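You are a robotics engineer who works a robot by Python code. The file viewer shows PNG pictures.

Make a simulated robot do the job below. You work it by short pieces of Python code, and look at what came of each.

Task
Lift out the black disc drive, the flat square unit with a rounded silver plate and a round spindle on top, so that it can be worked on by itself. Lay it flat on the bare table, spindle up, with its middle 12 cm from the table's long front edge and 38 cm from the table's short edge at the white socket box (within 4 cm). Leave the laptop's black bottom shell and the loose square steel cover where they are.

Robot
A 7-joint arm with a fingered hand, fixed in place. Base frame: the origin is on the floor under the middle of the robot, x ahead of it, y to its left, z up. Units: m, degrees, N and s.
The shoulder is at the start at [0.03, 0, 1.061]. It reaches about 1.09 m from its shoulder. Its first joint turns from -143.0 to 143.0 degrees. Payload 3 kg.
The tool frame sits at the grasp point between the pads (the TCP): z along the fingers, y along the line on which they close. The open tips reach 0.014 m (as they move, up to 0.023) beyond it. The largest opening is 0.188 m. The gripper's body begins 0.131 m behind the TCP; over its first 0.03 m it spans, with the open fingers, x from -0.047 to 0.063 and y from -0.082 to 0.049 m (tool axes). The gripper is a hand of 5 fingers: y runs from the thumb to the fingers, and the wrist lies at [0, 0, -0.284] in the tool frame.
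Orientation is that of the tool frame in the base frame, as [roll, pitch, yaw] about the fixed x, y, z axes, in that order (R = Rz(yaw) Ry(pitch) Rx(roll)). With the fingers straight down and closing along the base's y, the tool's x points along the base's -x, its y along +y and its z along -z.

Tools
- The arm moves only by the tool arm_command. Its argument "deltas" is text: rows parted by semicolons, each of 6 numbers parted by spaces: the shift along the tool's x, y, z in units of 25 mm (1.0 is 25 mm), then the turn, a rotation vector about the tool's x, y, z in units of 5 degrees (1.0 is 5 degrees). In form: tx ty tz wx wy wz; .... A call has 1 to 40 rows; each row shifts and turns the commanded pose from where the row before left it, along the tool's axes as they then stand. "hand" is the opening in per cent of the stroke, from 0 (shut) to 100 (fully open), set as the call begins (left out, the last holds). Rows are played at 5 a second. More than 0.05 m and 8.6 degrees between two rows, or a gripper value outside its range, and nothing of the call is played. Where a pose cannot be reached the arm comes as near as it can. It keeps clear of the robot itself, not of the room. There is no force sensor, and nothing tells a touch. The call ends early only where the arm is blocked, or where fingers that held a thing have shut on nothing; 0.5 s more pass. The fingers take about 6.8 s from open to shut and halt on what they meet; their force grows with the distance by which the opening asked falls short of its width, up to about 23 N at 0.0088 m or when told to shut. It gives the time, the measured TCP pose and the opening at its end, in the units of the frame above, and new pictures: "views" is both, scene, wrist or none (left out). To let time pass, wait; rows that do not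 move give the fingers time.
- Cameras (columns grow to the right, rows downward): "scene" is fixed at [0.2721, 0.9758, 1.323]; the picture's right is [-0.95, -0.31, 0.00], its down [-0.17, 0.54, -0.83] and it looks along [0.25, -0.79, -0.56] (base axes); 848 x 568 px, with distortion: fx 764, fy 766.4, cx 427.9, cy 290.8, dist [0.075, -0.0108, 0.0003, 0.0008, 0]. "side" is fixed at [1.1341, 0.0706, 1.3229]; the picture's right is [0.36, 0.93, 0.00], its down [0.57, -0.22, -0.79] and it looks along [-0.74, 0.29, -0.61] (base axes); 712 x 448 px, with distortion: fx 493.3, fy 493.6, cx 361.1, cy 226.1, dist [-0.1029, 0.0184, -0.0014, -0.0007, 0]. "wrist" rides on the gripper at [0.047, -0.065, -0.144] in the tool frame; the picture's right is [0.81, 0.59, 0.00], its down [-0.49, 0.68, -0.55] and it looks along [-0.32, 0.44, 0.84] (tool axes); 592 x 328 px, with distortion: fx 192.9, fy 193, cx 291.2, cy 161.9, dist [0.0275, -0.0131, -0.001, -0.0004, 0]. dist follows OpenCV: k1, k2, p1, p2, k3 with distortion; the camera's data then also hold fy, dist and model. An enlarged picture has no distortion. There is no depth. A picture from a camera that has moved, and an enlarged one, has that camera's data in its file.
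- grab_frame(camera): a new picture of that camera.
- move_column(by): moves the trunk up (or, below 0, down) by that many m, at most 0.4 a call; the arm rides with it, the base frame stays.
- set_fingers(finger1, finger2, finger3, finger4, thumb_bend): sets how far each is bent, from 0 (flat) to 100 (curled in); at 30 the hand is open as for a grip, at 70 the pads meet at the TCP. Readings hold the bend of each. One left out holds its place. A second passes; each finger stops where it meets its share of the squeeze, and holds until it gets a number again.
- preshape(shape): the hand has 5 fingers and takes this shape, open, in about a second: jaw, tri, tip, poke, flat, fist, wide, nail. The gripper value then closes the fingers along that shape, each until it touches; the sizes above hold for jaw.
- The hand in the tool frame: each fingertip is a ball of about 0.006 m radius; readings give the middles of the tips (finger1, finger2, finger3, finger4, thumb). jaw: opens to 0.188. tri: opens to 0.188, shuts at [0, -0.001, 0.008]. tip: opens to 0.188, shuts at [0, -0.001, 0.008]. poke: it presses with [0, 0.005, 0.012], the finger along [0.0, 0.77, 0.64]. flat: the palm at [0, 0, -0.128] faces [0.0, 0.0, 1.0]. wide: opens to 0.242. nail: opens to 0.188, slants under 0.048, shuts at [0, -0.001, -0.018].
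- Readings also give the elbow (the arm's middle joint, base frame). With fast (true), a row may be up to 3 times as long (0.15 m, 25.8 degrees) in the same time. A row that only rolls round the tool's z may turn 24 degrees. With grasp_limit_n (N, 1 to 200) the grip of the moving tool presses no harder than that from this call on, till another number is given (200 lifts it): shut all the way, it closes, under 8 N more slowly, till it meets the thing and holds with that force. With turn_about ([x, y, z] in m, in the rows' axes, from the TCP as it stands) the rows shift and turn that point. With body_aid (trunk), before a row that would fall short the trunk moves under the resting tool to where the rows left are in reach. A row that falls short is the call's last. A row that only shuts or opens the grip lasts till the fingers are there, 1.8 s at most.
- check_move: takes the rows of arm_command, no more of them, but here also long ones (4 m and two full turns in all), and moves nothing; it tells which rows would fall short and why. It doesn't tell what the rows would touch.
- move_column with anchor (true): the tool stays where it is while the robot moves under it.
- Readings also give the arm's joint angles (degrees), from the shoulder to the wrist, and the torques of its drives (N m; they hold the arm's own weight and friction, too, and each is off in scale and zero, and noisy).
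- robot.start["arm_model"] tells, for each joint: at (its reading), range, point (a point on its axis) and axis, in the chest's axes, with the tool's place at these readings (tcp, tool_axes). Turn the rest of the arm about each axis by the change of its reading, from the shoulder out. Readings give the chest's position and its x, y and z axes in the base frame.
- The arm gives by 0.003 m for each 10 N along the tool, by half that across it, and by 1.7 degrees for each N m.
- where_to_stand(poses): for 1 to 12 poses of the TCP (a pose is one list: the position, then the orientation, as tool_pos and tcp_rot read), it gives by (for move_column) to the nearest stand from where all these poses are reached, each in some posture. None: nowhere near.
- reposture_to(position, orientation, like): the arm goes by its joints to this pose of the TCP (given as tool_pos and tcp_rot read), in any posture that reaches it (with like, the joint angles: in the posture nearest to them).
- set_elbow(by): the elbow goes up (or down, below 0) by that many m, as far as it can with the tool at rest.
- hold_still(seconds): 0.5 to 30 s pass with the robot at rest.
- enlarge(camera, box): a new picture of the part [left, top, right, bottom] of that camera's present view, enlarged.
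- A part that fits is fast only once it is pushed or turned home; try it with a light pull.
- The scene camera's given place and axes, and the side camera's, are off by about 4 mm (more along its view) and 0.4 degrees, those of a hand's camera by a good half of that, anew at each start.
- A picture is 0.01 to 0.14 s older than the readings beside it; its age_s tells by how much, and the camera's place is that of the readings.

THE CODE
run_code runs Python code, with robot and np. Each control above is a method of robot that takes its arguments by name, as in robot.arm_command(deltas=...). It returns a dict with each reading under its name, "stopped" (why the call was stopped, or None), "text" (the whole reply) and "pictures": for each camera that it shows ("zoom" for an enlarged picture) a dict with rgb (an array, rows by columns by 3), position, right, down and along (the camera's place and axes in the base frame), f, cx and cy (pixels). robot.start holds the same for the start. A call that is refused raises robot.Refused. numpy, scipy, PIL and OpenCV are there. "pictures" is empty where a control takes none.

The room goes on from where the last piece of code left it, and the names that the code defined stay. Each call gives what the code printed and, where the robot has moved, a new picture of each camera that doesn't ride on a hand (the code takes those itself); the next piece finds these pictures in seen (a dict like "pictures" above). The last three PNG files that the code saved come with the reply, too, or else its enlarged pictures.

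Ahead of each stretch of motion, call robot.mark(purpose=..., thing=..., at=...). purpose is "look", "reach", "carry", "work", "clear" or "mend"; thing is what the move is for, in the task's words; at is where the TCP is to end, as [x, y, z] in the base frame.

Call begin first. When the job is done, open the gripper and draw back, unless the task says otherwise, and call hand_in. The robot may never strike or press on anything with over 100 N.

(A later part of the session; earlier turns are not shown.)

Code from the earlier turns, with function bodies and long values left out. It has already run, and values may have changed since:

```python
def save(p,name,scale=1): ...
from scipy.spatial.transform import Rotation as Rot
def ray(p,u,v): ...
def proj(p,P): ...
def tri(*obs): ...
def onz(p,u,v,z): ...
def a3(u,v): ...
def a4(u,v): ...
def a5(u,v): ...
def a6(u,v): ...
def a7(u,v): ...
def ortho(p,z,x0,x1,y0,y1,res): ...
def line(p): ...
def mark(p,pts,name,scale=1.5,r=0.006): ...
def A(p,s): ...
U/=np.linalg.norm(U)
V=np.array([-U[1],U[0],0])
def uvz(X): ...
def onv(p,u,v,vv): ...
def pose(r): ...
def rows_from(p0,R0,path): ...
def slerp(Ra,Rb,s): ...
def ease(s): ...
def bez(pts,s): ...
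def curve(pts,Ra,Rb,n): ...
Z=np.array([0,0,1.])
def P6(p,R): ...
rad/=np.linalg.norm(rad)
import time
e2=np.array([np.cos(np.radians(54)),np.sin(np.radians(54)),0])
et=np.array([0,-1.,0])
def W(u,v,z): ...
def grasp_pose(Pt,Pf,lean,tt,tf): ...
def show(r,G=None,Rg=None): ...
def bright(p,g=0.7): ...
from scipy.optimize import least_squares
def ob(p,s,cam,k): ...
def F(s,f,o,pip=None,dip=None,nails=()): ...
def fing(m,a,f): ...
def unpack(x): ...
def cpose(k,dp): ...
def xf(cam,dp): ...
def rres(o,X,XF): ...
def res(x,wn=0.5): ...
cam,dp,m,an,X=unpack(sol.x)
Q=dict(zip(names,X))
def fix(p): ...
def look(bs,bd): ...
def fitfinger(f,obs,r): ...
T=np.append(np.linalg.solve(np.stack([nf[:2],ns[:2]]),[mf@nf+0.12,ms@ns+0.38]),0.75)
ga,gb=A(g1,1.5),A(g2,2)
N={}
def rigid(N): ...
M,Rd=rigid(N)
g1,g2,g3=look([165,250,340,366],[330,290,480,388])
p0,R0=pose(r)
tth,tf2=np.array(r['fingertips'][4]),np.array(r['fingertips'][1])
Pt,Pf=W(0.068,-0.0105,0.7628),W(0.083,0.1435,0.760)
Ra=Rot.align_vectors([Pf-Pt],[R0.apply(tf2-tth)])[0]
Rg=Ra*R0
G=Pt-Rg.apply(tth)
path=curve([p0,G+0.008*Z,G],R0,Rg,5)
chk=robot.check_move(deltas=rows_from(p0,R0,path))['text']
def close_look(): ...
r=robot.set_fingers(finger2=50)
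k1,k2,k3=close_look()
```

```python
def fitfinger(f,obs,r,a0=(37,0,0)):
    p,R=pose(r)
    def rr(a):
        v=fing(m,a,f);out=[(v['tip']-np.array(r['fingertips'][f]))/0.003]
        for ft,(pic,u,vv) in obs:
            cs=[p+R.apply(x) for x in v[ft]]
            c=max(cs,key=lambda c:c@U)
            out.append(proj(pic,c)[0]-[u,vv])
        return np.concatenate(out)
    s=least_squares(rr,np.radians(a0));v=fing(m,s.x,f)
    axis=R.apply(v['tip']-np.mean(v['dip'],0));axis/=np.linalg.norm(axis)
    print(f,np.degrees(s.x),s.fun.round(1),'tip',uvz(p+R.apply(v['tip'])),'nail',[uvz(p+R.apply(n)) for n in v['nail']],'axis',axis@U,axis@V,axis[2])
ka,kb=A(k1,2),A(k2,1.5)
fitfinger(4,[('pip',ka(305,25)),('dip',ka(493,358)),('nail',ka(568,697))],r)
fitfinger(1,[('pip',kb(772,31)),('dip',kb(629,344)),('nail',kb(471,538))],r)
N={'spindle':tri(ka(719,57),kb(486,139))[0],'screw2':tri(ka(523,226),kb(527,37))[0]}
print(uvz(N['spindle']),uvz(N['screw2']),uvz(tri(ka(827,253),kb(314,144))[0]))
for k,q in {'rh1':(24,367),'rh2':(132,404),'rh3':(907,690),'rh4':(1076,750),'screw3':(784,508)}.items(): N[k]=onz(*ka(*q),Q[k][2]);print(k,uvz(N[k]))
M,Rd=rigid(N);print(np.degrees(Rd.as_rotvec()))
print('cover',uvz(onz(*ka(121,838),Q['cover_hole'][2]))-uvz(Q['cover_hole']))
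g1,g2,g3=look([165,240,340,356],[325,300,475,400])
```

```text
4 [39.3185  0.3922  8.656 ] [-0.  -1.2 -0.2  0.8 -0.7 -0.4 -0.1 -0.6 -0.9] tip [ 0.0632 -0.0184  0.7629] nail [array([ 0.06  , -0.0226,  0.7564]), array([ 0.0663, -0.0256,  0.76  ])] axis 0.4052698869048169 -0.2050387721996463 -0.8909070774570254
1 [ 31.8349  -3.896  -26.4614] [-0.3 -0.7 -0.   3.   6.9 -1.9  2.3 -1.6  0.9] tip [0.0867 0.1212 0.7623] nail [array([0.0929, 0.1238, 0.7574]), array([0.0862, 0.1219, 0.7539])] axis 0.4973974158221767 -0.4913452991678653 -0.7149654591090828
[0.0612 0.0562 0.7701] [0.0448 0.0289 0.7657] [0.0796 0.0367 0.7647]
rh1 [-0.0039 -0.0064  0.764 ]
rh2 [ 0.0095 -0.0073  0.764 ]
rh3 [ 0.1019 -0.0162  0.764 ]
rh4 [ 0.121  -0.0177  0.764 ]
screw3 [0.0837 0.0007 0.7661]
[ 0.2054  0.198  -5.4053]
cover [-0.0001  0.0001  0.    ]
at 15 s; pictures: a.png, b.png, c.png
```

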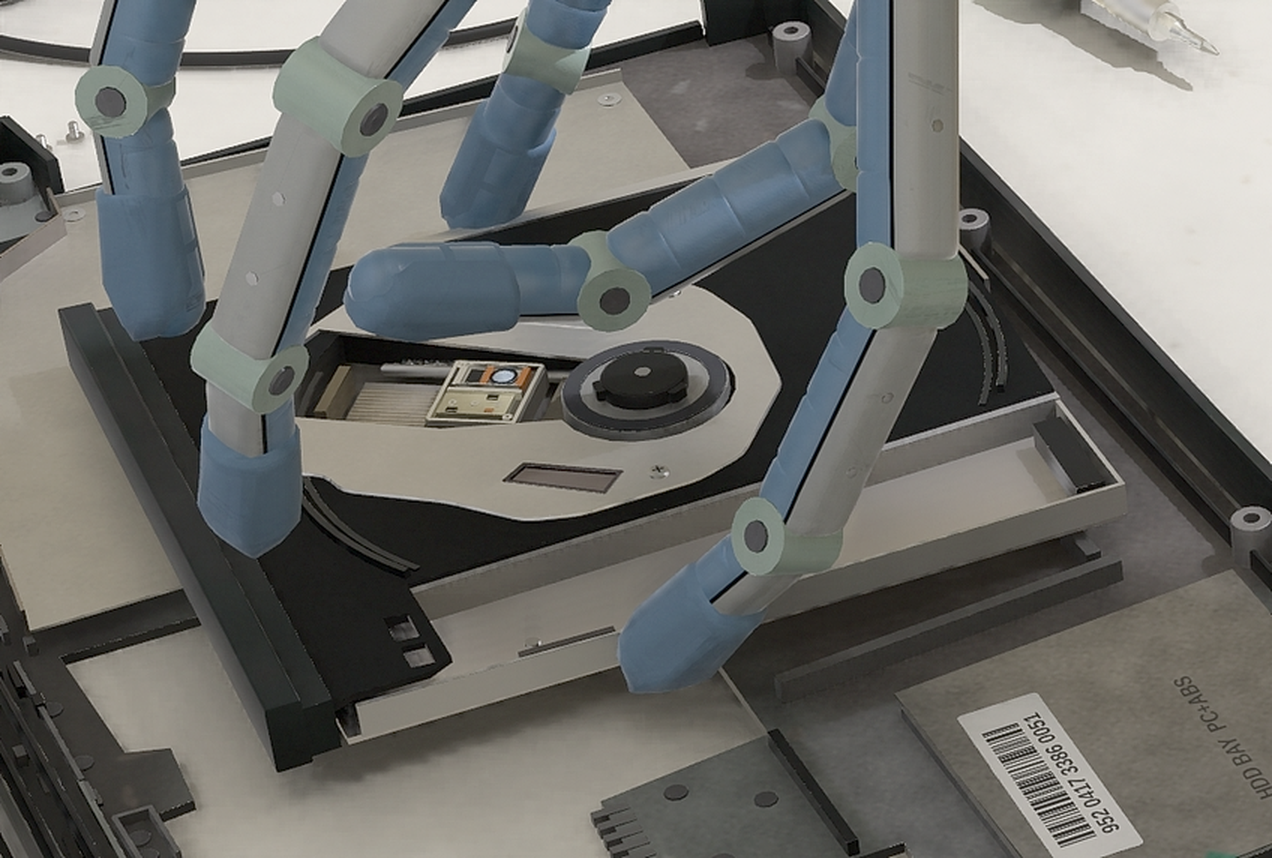

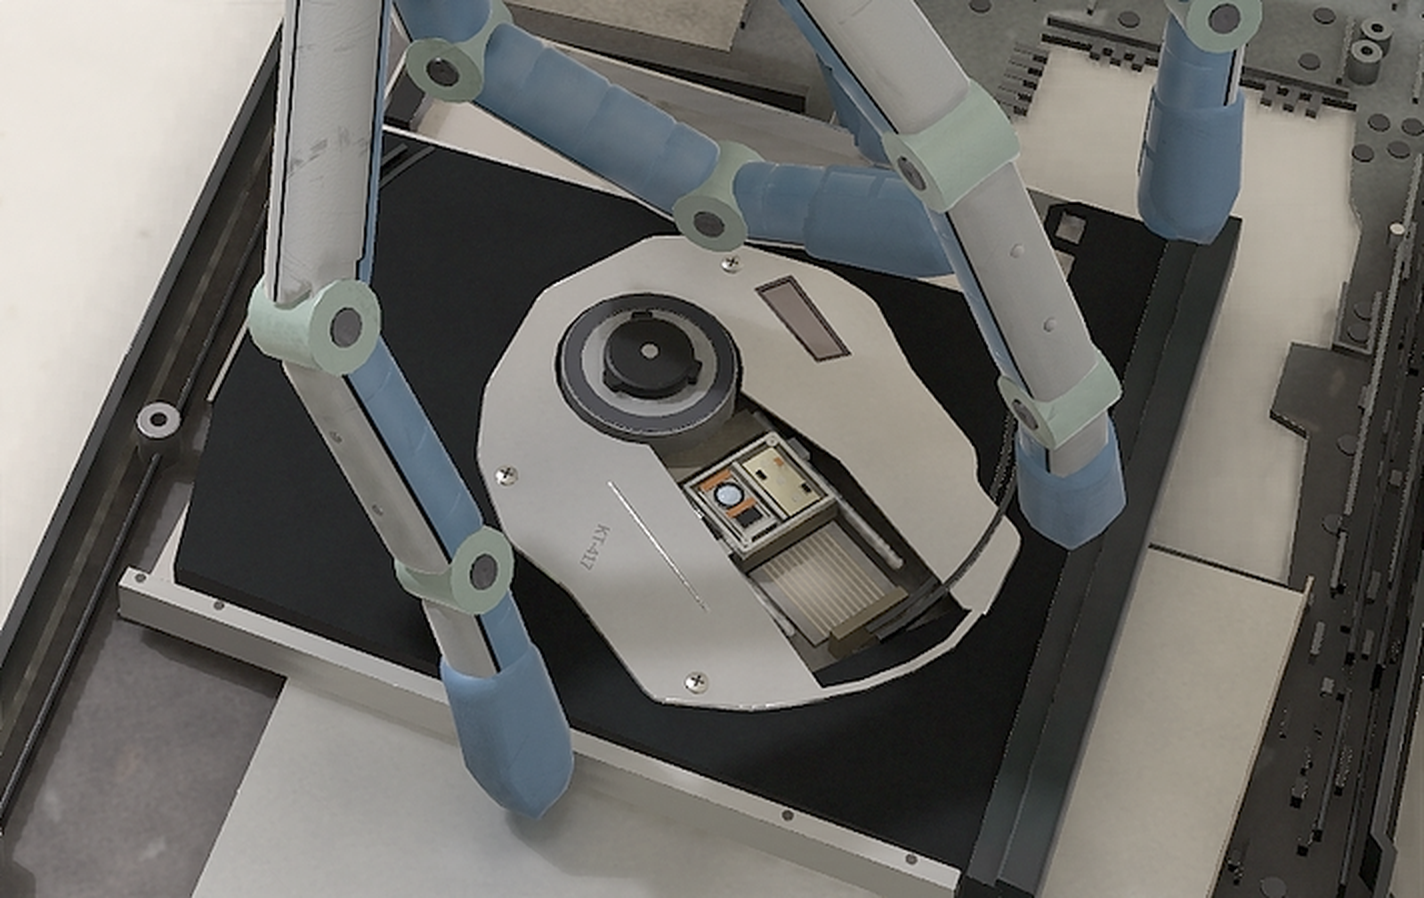

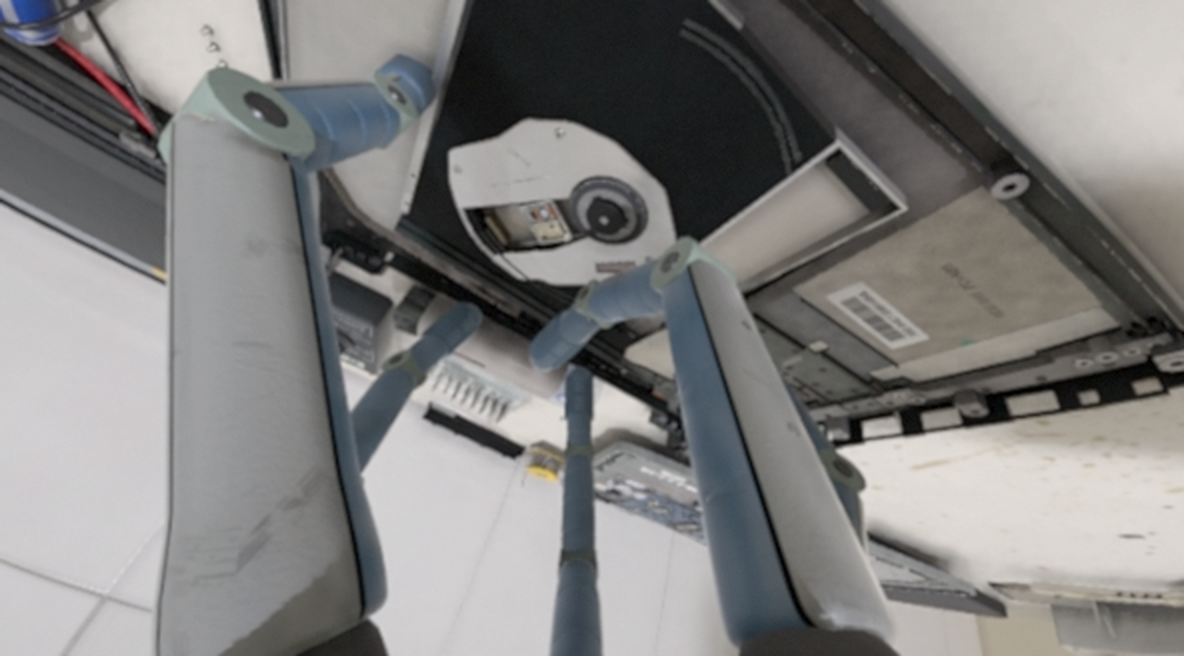

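```python
p0,R0=pose(r);r_grip=r
Mid0=W(0.0715,0.072,0.7565)
Mid=M(Mid0)
Tp=T+(p0-Mid);print(Mid,Tp)
robot.mark(purpose='carry',thing='black disc drive',at=[float(x) for x in Tp])
path=[(p0+d*Z,R0) for d in (0.001,0.003,0.006,0.009,0.012)]
r=robot.arm_command(deltas=rows_from(p0,R0,path))
print(r['text']);show(r)
g1,g2,g3=look([165,240,340,356],[325,300,475,400])
```

```text
[0.7378 0.2844 0.7568] [0.4576 0.5    0.7731]
time: 16.4
tool_pos: [0.7419, 0.3108, 0.7929]
tcp_rot: [172.2, 27.1, -154.2]
finger_gap: 0.0798
shape: fingers
bend: [82.0, 52.0, 50.0, 50.0, 44.0]
fingertips: [[-0.0217, 0.0065, -0.0184], [0.0277, 0.0384, 0.0066], [-0.0315, 0.045, 0.0083], [-0.0509, -0.017, 0.0076], [0.0006, -0.0809, 0.009]]
joint angles: [-24.7, 33.8, 4.1, 0.6, 17.1, 17.2, -108.3]
joint torques: [0.42, -17.83, 0.83, -4.33, 0.5, -0.6, -0.01]
elbow: [0.4476, 0.151, 1.1447]
joints allow a turn about the tool's z of: [280.0, -70.0]
trunk travel left (down, up): [-0.17, 0.32]
chest position: [0.0001, -0.0008, 1.1475]
chest axes: [[1.0, 0.0, 0.0], [0.0, 1.0, 0.0], [0.0, 0.0, 1.0]]
f1 82.0 0.0227 -0.0184 [0.1054 0.0647 0.8198]
f2 52.0 0.0473 0.0066 [0.0886 0.111  0.7791]
f3 50.0 0.0549 0.0083 [0.1396 0.0948 0.8054]
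f4 50.0 0.0537 0.0076 [0.1326 0.0303 0.8073]
th 44.0 0.0809 0.009 [ 0.0687 -0.0097  0.7749]
at 16 s; pictures: scene, side, a.png, b.png, c.png
```

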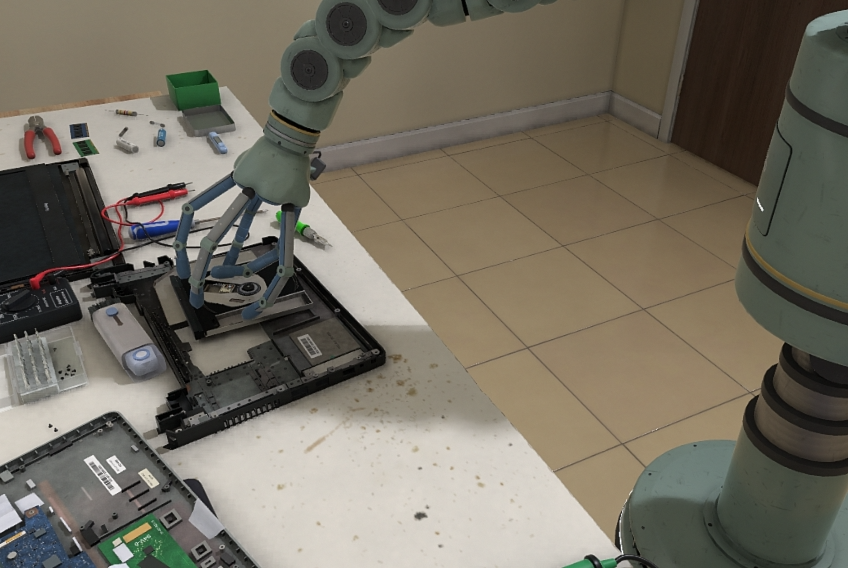

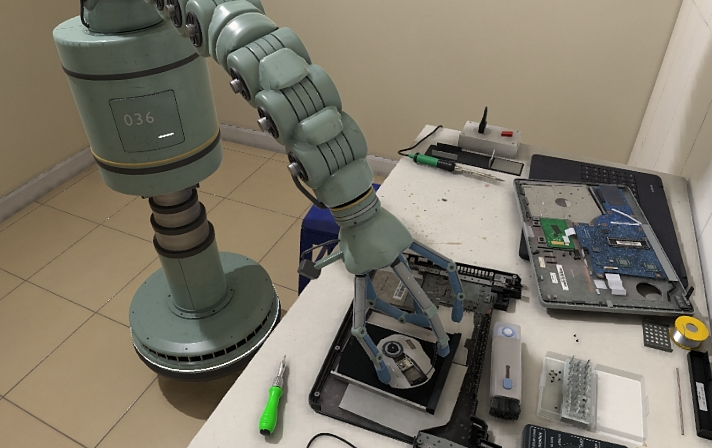

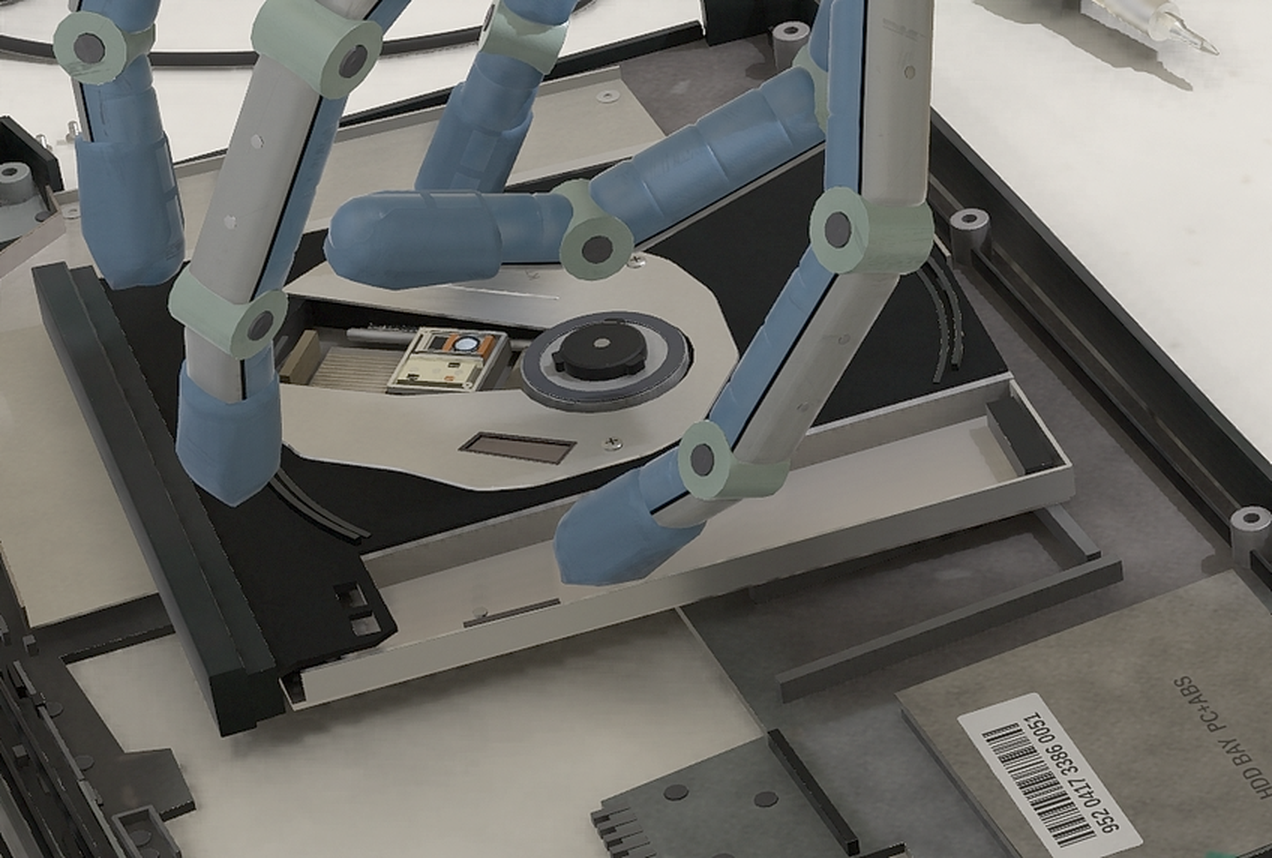

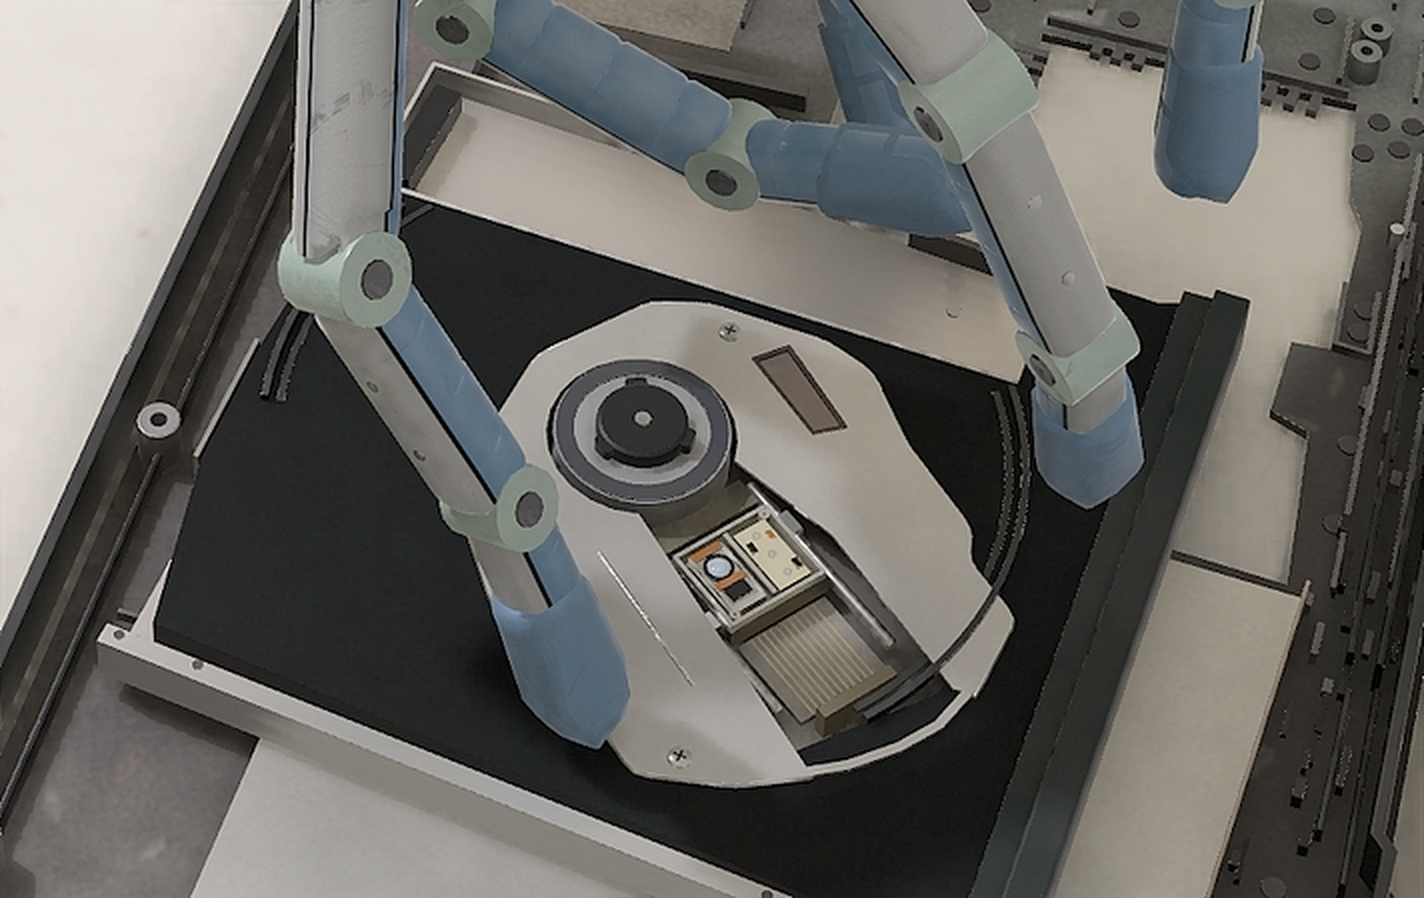

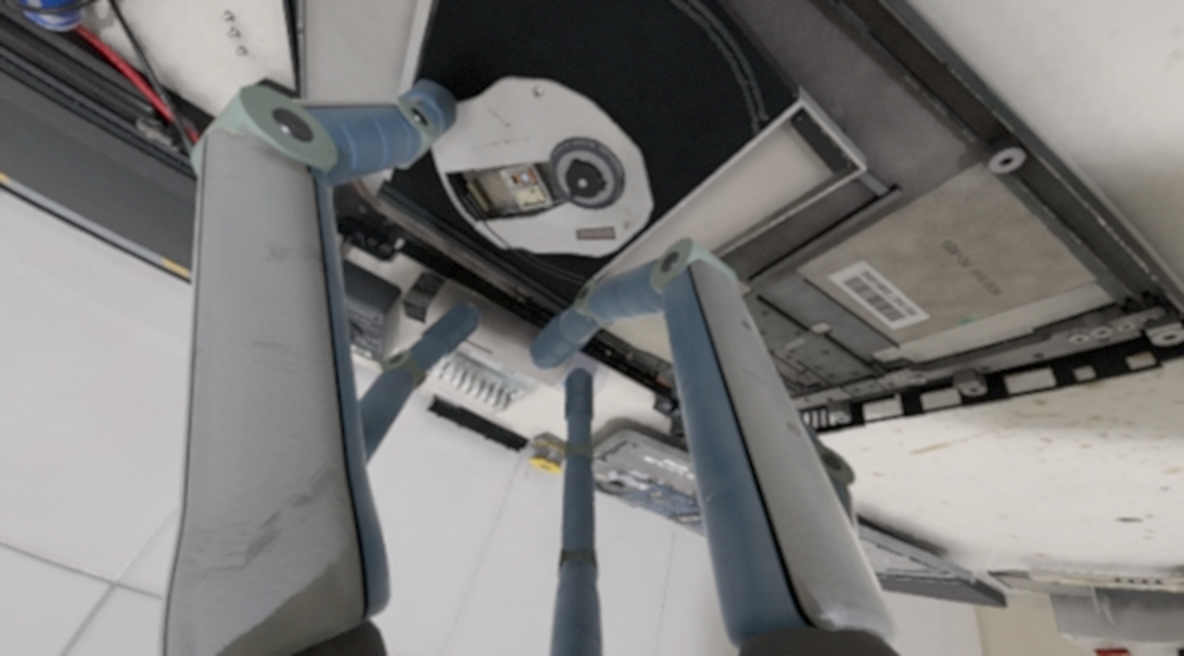

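```python
ga,gb=A(g1,1.5),A(g2,2)
N={}
for k,(a,b) in {'spindle':((601,343),(643,418)),'screw1':((613,443),(729,329)),'rivet':((479,612),(953,312)),'bez_top_b':((210,678),(1249,300))}.items():
    N[k],e=tri(ga(*a),gb(*b));print(k,uvz(N[k]),uvz(N[k])-uvz(Q[k]),round(e[0],4))
for k,q in {'rh1':(119,634),'rh2':(197,664),'screw3':(679,755)}.items(): N[k]=onz(*gb(*q),Q[k][2]);print(k,uvz(N[k]))
N['bez_top_a']=onz(*ga(32,267),Q['bez_top_a'][2])
M,Rd=rigid(N);print(np.degrees(Rd.as_rotvec()))
print('cover',uvz(onz(*ga(607,96),Q['cover_hole'][2]))-uvz(Q['cover_hole']),'edge',uvz(onz(*gb(259,739),0.7558)),uvz(onz(*gb(190,897),0.7558)))
fitfinger(4,[('pip',gb(377,279)),('dip',gb(529,510)),('nail',gb(599,748))],r)
s1=fix(robot.enlarge(camera='scene',box=[230,205,400,375])['pictures']['zoom']);save(bright(s1,0.55),'a.png',1.75)
s2=fix(robot.enlarge(camera='side',box=[250,310,410,420])['pictures']['zoom']);save(bright(s2,0.55),'b.png',2)
s3=fix(robot.enlarge(camera='side',box=[310,240,450,330])['pictures']['zoom']);save(bright(s3,0.55),'c.png',2)
```

```text
spindle [0.0636 0.0432 0.7695] [ 0.0022 -0.0319 -0.    ] 0.0
screw1 [0.0718 0.0678 0.766 ] [ 0.0052 -0.0326  0.    ] 0.0
rivet [0.1053 0.0898 0.7574] [ 0.0084 -0.0371 -0.0002] 0.0
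bez_top_b [0.152  0.0981 0.7682] [ 0.0098 -0.0426 -0.0005] 0.0001
rh1 [-0.0034 -0.017   0.764 ]
rh2 [ 0.0099 -0.0184  0.764 ]
screw3 [ 0.0843 -0.0126  0.7661]
[-0.1123 -0.0449 -7.1661]
cover [-0.0002 -0.0014  0.    ] edge [ 0.0213 -0.0228  0.7558] [ 0.0204 -0.0513  0.7558]
4 [35.4821 -1.8405  3.8544] [-0.2 -0.4  0.4  1.6 -5.5 -2.  -1.1 -1.4 -1.6] tip [ 0.0693 -0.011   0.774 ] nail [array([ 0.0665, -0.0149,  0.7672]), array([ 0.0728, -0.0178,  0.7707])] axis 0.44130088900067943 -0.128556997050212 -0.8881028228063697
at 16 s; pictures: a.png, b.png, c.png
```

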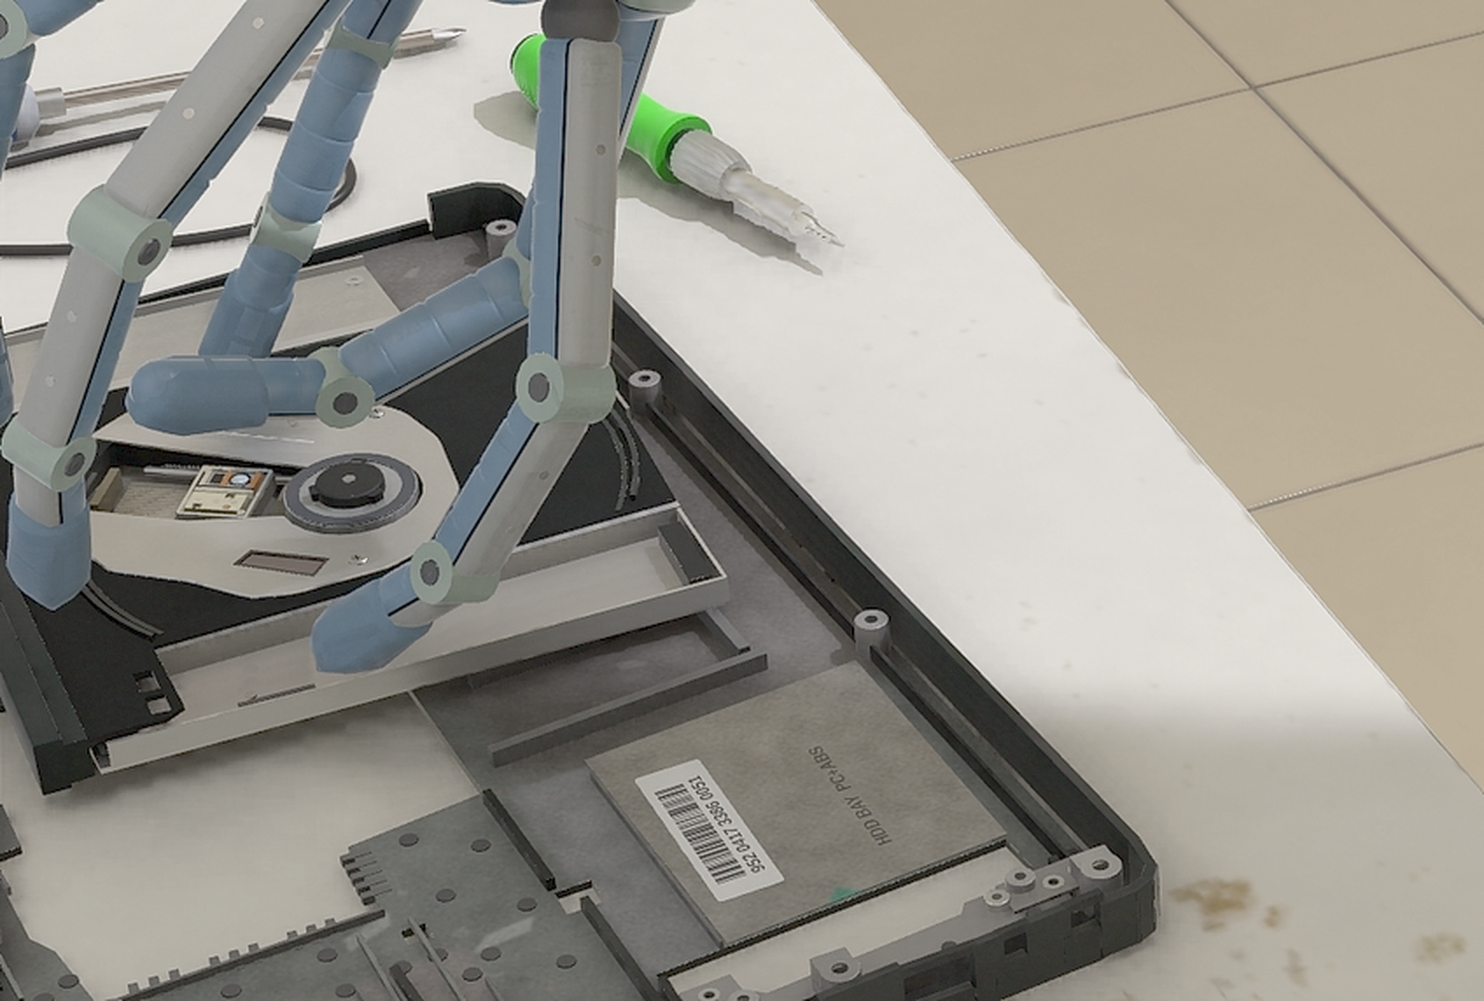

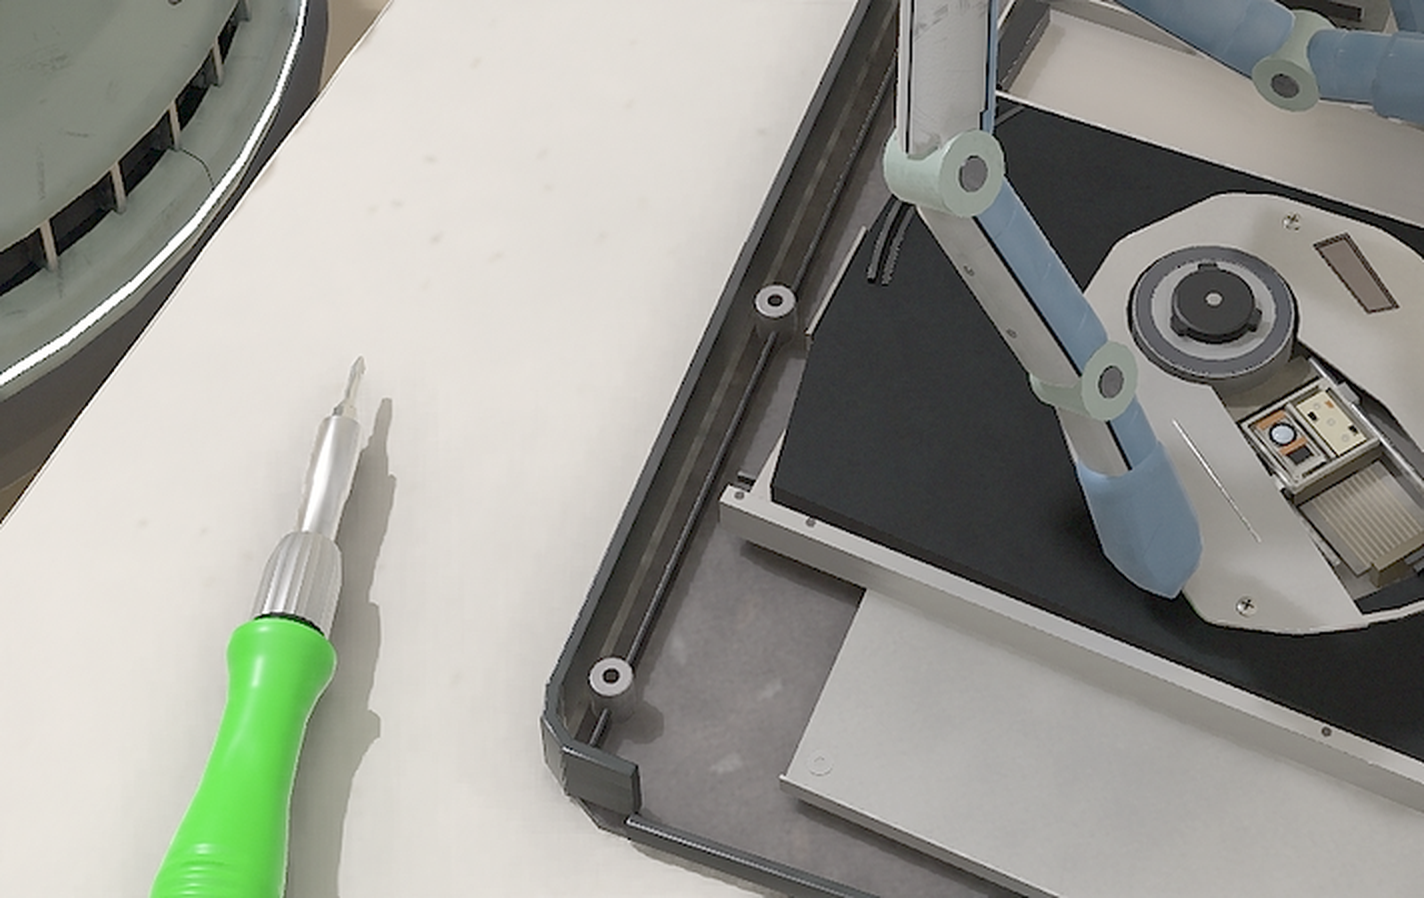

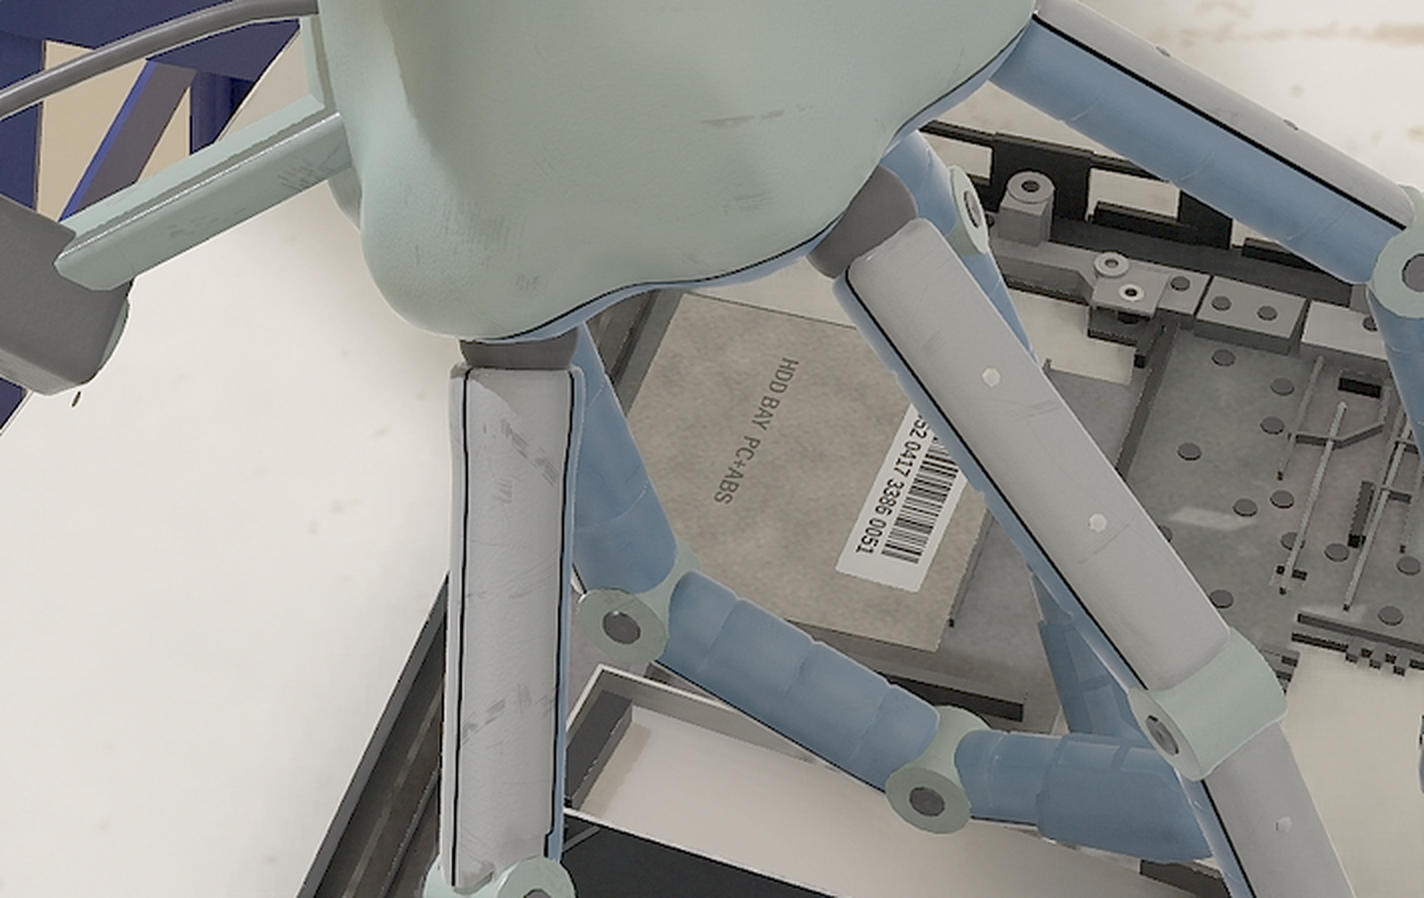

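```python
sa,sb,sc=A(s1,1.75),A(s2,2),A(s3,2)
for n,a,b in [('wall end',sa(428,193),sb(636,766)),('driver tip',sa(843,245),sb(360,357)),('ch corner',sa(727,577),sc(598,666)),('rib end',sa(492,753),sc(1023,707)),('boss3',sa(500,228),sb(611,677))]:
    X,e=tri(a,b);print(n,uvz(X),round(e[0],4))
for z in (0.762,0.764,0.766,0.768):
    print(z,[uvz(onz(*q,z))[:2] for q in (sa(650,325),sa(1050,733),sb(858,0),sb(550,680))])
print('ribs',uvz(onz(*sa(742,648),0.7555)),uvz(onz(*sa(705,613),0.7555)),uvz(onz(*sa(765,655),0.7555)),uvz(onz(*sb(742,476),0.7555)))
print('rail',[uvz(M(W(u,0.0053,0.764))) for u in (0,0.016,0.146)])
print('chan',[uvz(M(W(u,0.1366,0.763))) for u in (-0.003,0.016,0.142)])
```

```text
wall end [-0.0012 -0.07    0.7643] 0.0001
driver tip [-0.0797 -0.006   0.7568] 0.0001
ch corner [0.007  0.1117 0.7627] 0.0
rib end [0.0701 0.1313 0.7544] 0.0002
boss3 [-0.0122 -0.0535  0.7593] 0.0001
0.762 [array([-0.0223,  0.0099]), array([-0.0246,  0.1956]), array([-0.0218,  0.0971]), array([-0.0208, -0.0587])]
0.764 [array([-0.0211,  0.0129]), array([-0.0234,  0.198 ]), array([-0.0211,  0.0953]), array([-0.0202, -0.0598])]
0.766 [array([-0.0199,  0.0159]), array([-0.0222,  0.2003]), array([-0.0205,  0.0936]), array([-0.0195, -0.061 ])]
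0.768 [array([-0.0187,  0.019 ]), array([-0.021 ,  0.2026]), array([-0.0199,  0.0919]), array([-0.0189, -0.0622])]
ribs [0.0117 0.1273 0.7555] [0.0128 0.1117 0.7555] [0.0087 0.1322 0.7555] [-0.0067 -0.0077  0.7555]
rail [array([-0.006 , -0.0185,  0.7641]), array([ 0.0099, -0.0205,  0.7641]), array([ 0.1389, -0.0367,  0.764 ])]
chan [array([0.0074, 0.1122, 0.7628]), array([0.0263, 0.1098, 0.7628]), array([0.1513, 0.0941, 0.7627])]
at 16 s; pictures: none, as the robot has not moved
```

```python
def pinch_pose(Pt,Pf,lean,tt,tf):
    c=(Pf-Pt)/np.linalg.norm(Pf-Pt);f=np.cross(c,Z);f/=np.linalg.norm(f);dn=np.cross(-f,c)
    zw=np.cos(np.radians(lean))*dn+np.sin(np.radians(lean))*f
    ct=(tf-tt)/np.linalg.norm(tf-tt);zt_=Z-(Z@ct)*ct;zt_/=np.linalg.norm(zt_)
    R=Rot.from_matrix(np.stack([c,zw,np.cross(c,zw)],1)@np.stack([ct,zt_,np.cross(ct,zt_)],1).T)
    return Pt-R.apply(tt),R
def D(u,v,z):
    X=M(W(u,v,0.763));X[2]=z;return X
Pt,Pf=D(0.015,0.0053-0.0095,0.7598),D(0.015,0.1366+0.011,0.7600)
G,Rg=pinch_pose(Pt,Pf,22,0.0705*et+0.0075*Z,0.0895*e2+0.008*Z)
p0,R0=pose(r)
path=curve([p0,p0+0.012*Z,G+0.03*Z,G+0.022*Z,G],R0,Rg,11)
chk=robot.check_move(deltas=rows_from(p0,R0,path+[(G-0.003*Z+0.003*rad,Rg)]))['text'];print(G,chk)
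if chk.startswith('every row'):
    robot.mark(purpose='mend',thing='black disc drive',at=[float(x) for x in G])
    r=robot.set_fingers(finger2=34.5,thumb_bend=43.5)
    print(r['text']);show(r)
    p0,R0=pose(r)
    tth,tf2=np.array(r['fingertips'][4]),np.array(r['fingertips'][1]);print(np.linalg.norm(tth-tf2))
    G,Rg=pinch_pose(Pt,Pf,22,tth,tf2)
    path=curve([p0,p0+0.012*Z,G+0.03*Z,G+0.022*Z,G],R0,Rg,11)
    for p,R in path: print(uvz(p+R.apply(tth)),uvz(p+R.apply(tf2)))
```

```text
[0.7296 0.2451 0.7762] every row is in reach
fingertips at the last pose, as now bent (base frame): [[0.742, 0.254, 0.797], [0.692, 0.272, 0.761], [0.743, 0.298, 0.782], [0.785, 0.25, 0.78], [0.767, 0.174, 0.753]]
time: 17.7
tool_pos: [0.7418, 0.3108, 0.7929]
tcp_rot: [172.1, 27.0, -154.3]
finger_gap: 0.069
shape: fingers
bend: [82.0, 35.0, 50.0, 50.0, 44.0]
fingertips: [[-0.0217, 0.0065, -0.0184], [0.0513, 0.0713, 0.0084], [-0.0315, 0.045, 0.0083], [-0.0509, -0.017, 0.0076], [0.0007, -0.0702, 0.0076]]
joint angles: [-24.6, 33.8, 4.1, 0.6, 17.1, 17.2, -108.4]
joint torques: [0.07, -17.9, 0.7, -4.61, 0.41, -0.46, -0.01]
elbow: [0.4523, 0.149, 1.1464]
trunk travel left (down, up): [-0.17, 0.32]
chest position: [0.0001, -0.0008, 1.1475]
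chest axes: [[1.0, 0.0, 0.0], [0.0, 1.0, 0.0], [0.0, 0.0, 1.0]]
f1 82.0 0.0227 -0.0184 [0.1053 0.0647 0.8198]
f2 35.0 0.0878 0.0084 [0.0823 0.1503 0.7709]
f3 50.0 0.0549 0.0083 [0.1396 0.0948 0.8054]
f4 50.0 0.0537 0.0076 [0.1326 0.0303 0.8072]
th 44.0 0.0702 0.0076 [0.0716 0.0005 0.7773]
0.15027724378627658
[0.0713 0.0004 0.7783] [0.0821 0.1502 0.7721]
[ 0.0688 -0.0006  0.7809] [0.0801 0.1491 0.7751]
[ 0.0616 -0.0041  0.7837] [0.0737 0.1456 0.7786]
[ 0.0496 -0.0102  0.7857] [0.0626 0.1394 0.7814]
[ 0.0354 -0.0174  0.7859] [0.0494 0.1322 0.7825]
[ 0.0227 -0.0237  0.7837] [0.0379 0.1258 0.7812]
[ 0.0142 -0.0277  0.7793] [0.0304 0.1216 0.7776]
[ 0.0099 -0.0295  0.7733] [0.0271 0.1198 0.7724]
[ 0.0083 -0.0299  0.7669] [0.0263 0.1193 0.7666]
[ 0.0078 -0.0298  0.7618] [0.0264 0.1193 0.7619]
[ 0.0077 -0.0298  0.7598] [0.0264 0.1193 0.76  ]
at 18 s; pictures: scene, side
```

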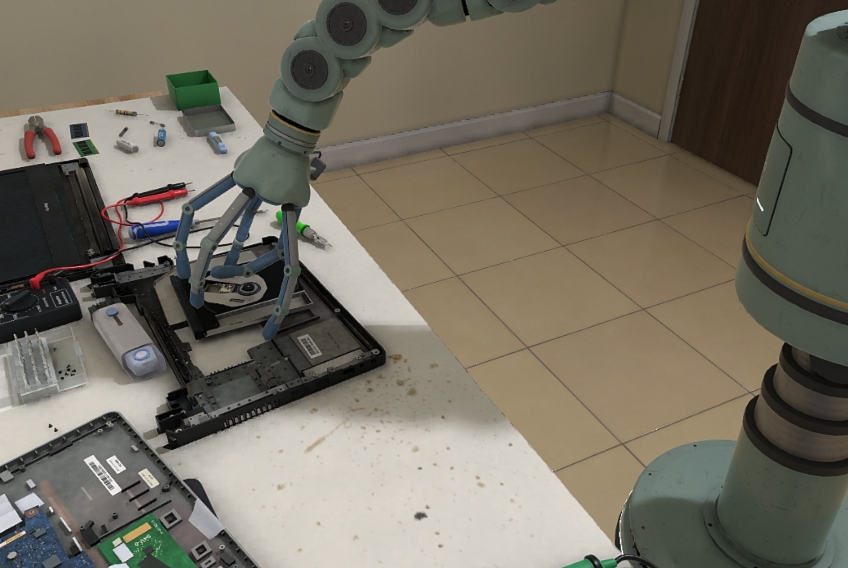

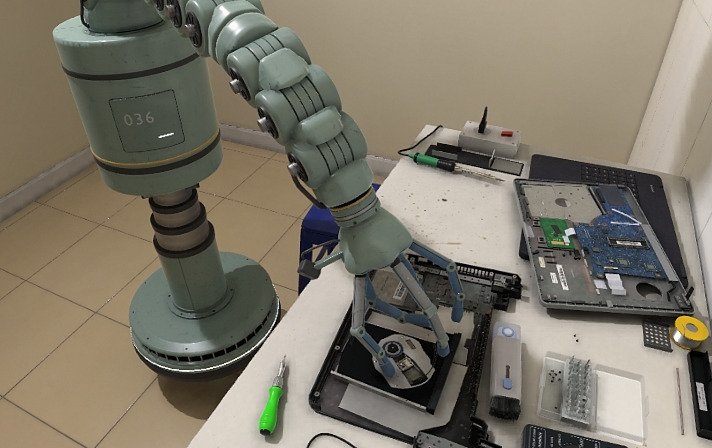

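```python
r=robot.arm_command(deltas=rows_from(p0,R0,path))
print(r['text']);show(r);print(G,Rg.as_euler('xyz',degrees=True))
def close_look(bd,bs,bw):
    k1=fix(robot.enlarge(camera='side',box=bd)['pictures']['zoom'])
    k2=fix(robot.enlarge(camera='scene',box=bs)['pictures']['zoom'])
    k3=robot.enlarge(camera='wrist',box=bw)['pictures']['zoom']
    p,R=pose(r);tp=(p+R.apply(r['fingertips']))[[1,4]]
    mark(bright(k1),tp,'a.png',2);mark(bright(k2),tp,'b.png',1.5);save(bright(k3),'c.png',2)
    return k1,k2,k3
k1,k2,k3=close_look([305,320,445,410],[190,240,350,347],[185,45,285,101])
```

```text
time: 20.4
tool_pos: [0.7293, 0.2438, 0.7762]
tcp_rot: [172.0, 20.4, -157.6]
finger_gap: 0.0689
shape: fingers
bend: [82.0, 34.0, 50.0, 50.0, 45.0]
fingertips: [[-0.0217, 0.0065, -0.0184], [0.0538, 0.0738, 0.0068], [-0.0315, 0.045, 0.0083], [-0.0509, -0.017, 0.0076], [0.0007, -0.0702, 0.0076]]
joint angles: [-22.0, 33.7, 5.4, 0.7, 16.0, 19.5, -108.2]
joint torques: [-0.32, -17.35, 0.84, -5.12, 0.44, -0.28, 0.01]
elbow: [0.4585, 0.1167, 1.1479]
joints allow a turn about the tool's z of: [280.0, -70.0]
trunk travel left (down, up): [-0.17, 0.32]
chest position: [0.0002, -0.0007, 1.1475]
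chest axes: [[1.0, 0.0, -0.0001], [0.0, 1.0, -0.0001], [0.0001, 0.0001, 1.0]]
f1 82.0 0.0227 -0.0184 [0.0482 0.0298 0.8017]
f2 34.0 0.0913 0.0068 [0.0238 0.1225 0.7608]
f3 50.0 0.0549 0.0083 [0.0825 0.0588 0.7853]
f4 50.0 0.0537 0.0076 [ 0.0719 -0.0053  0.7847]
th 45.0 0.0702 0.0076 [ 0.0066 -0.03    0.7597]
[0.7297 0.2448 0.7764] [ 171.8958   20.5256 -157.6168]
at 20 s; pictures: scene, side, a.png, b.png, c.png
```

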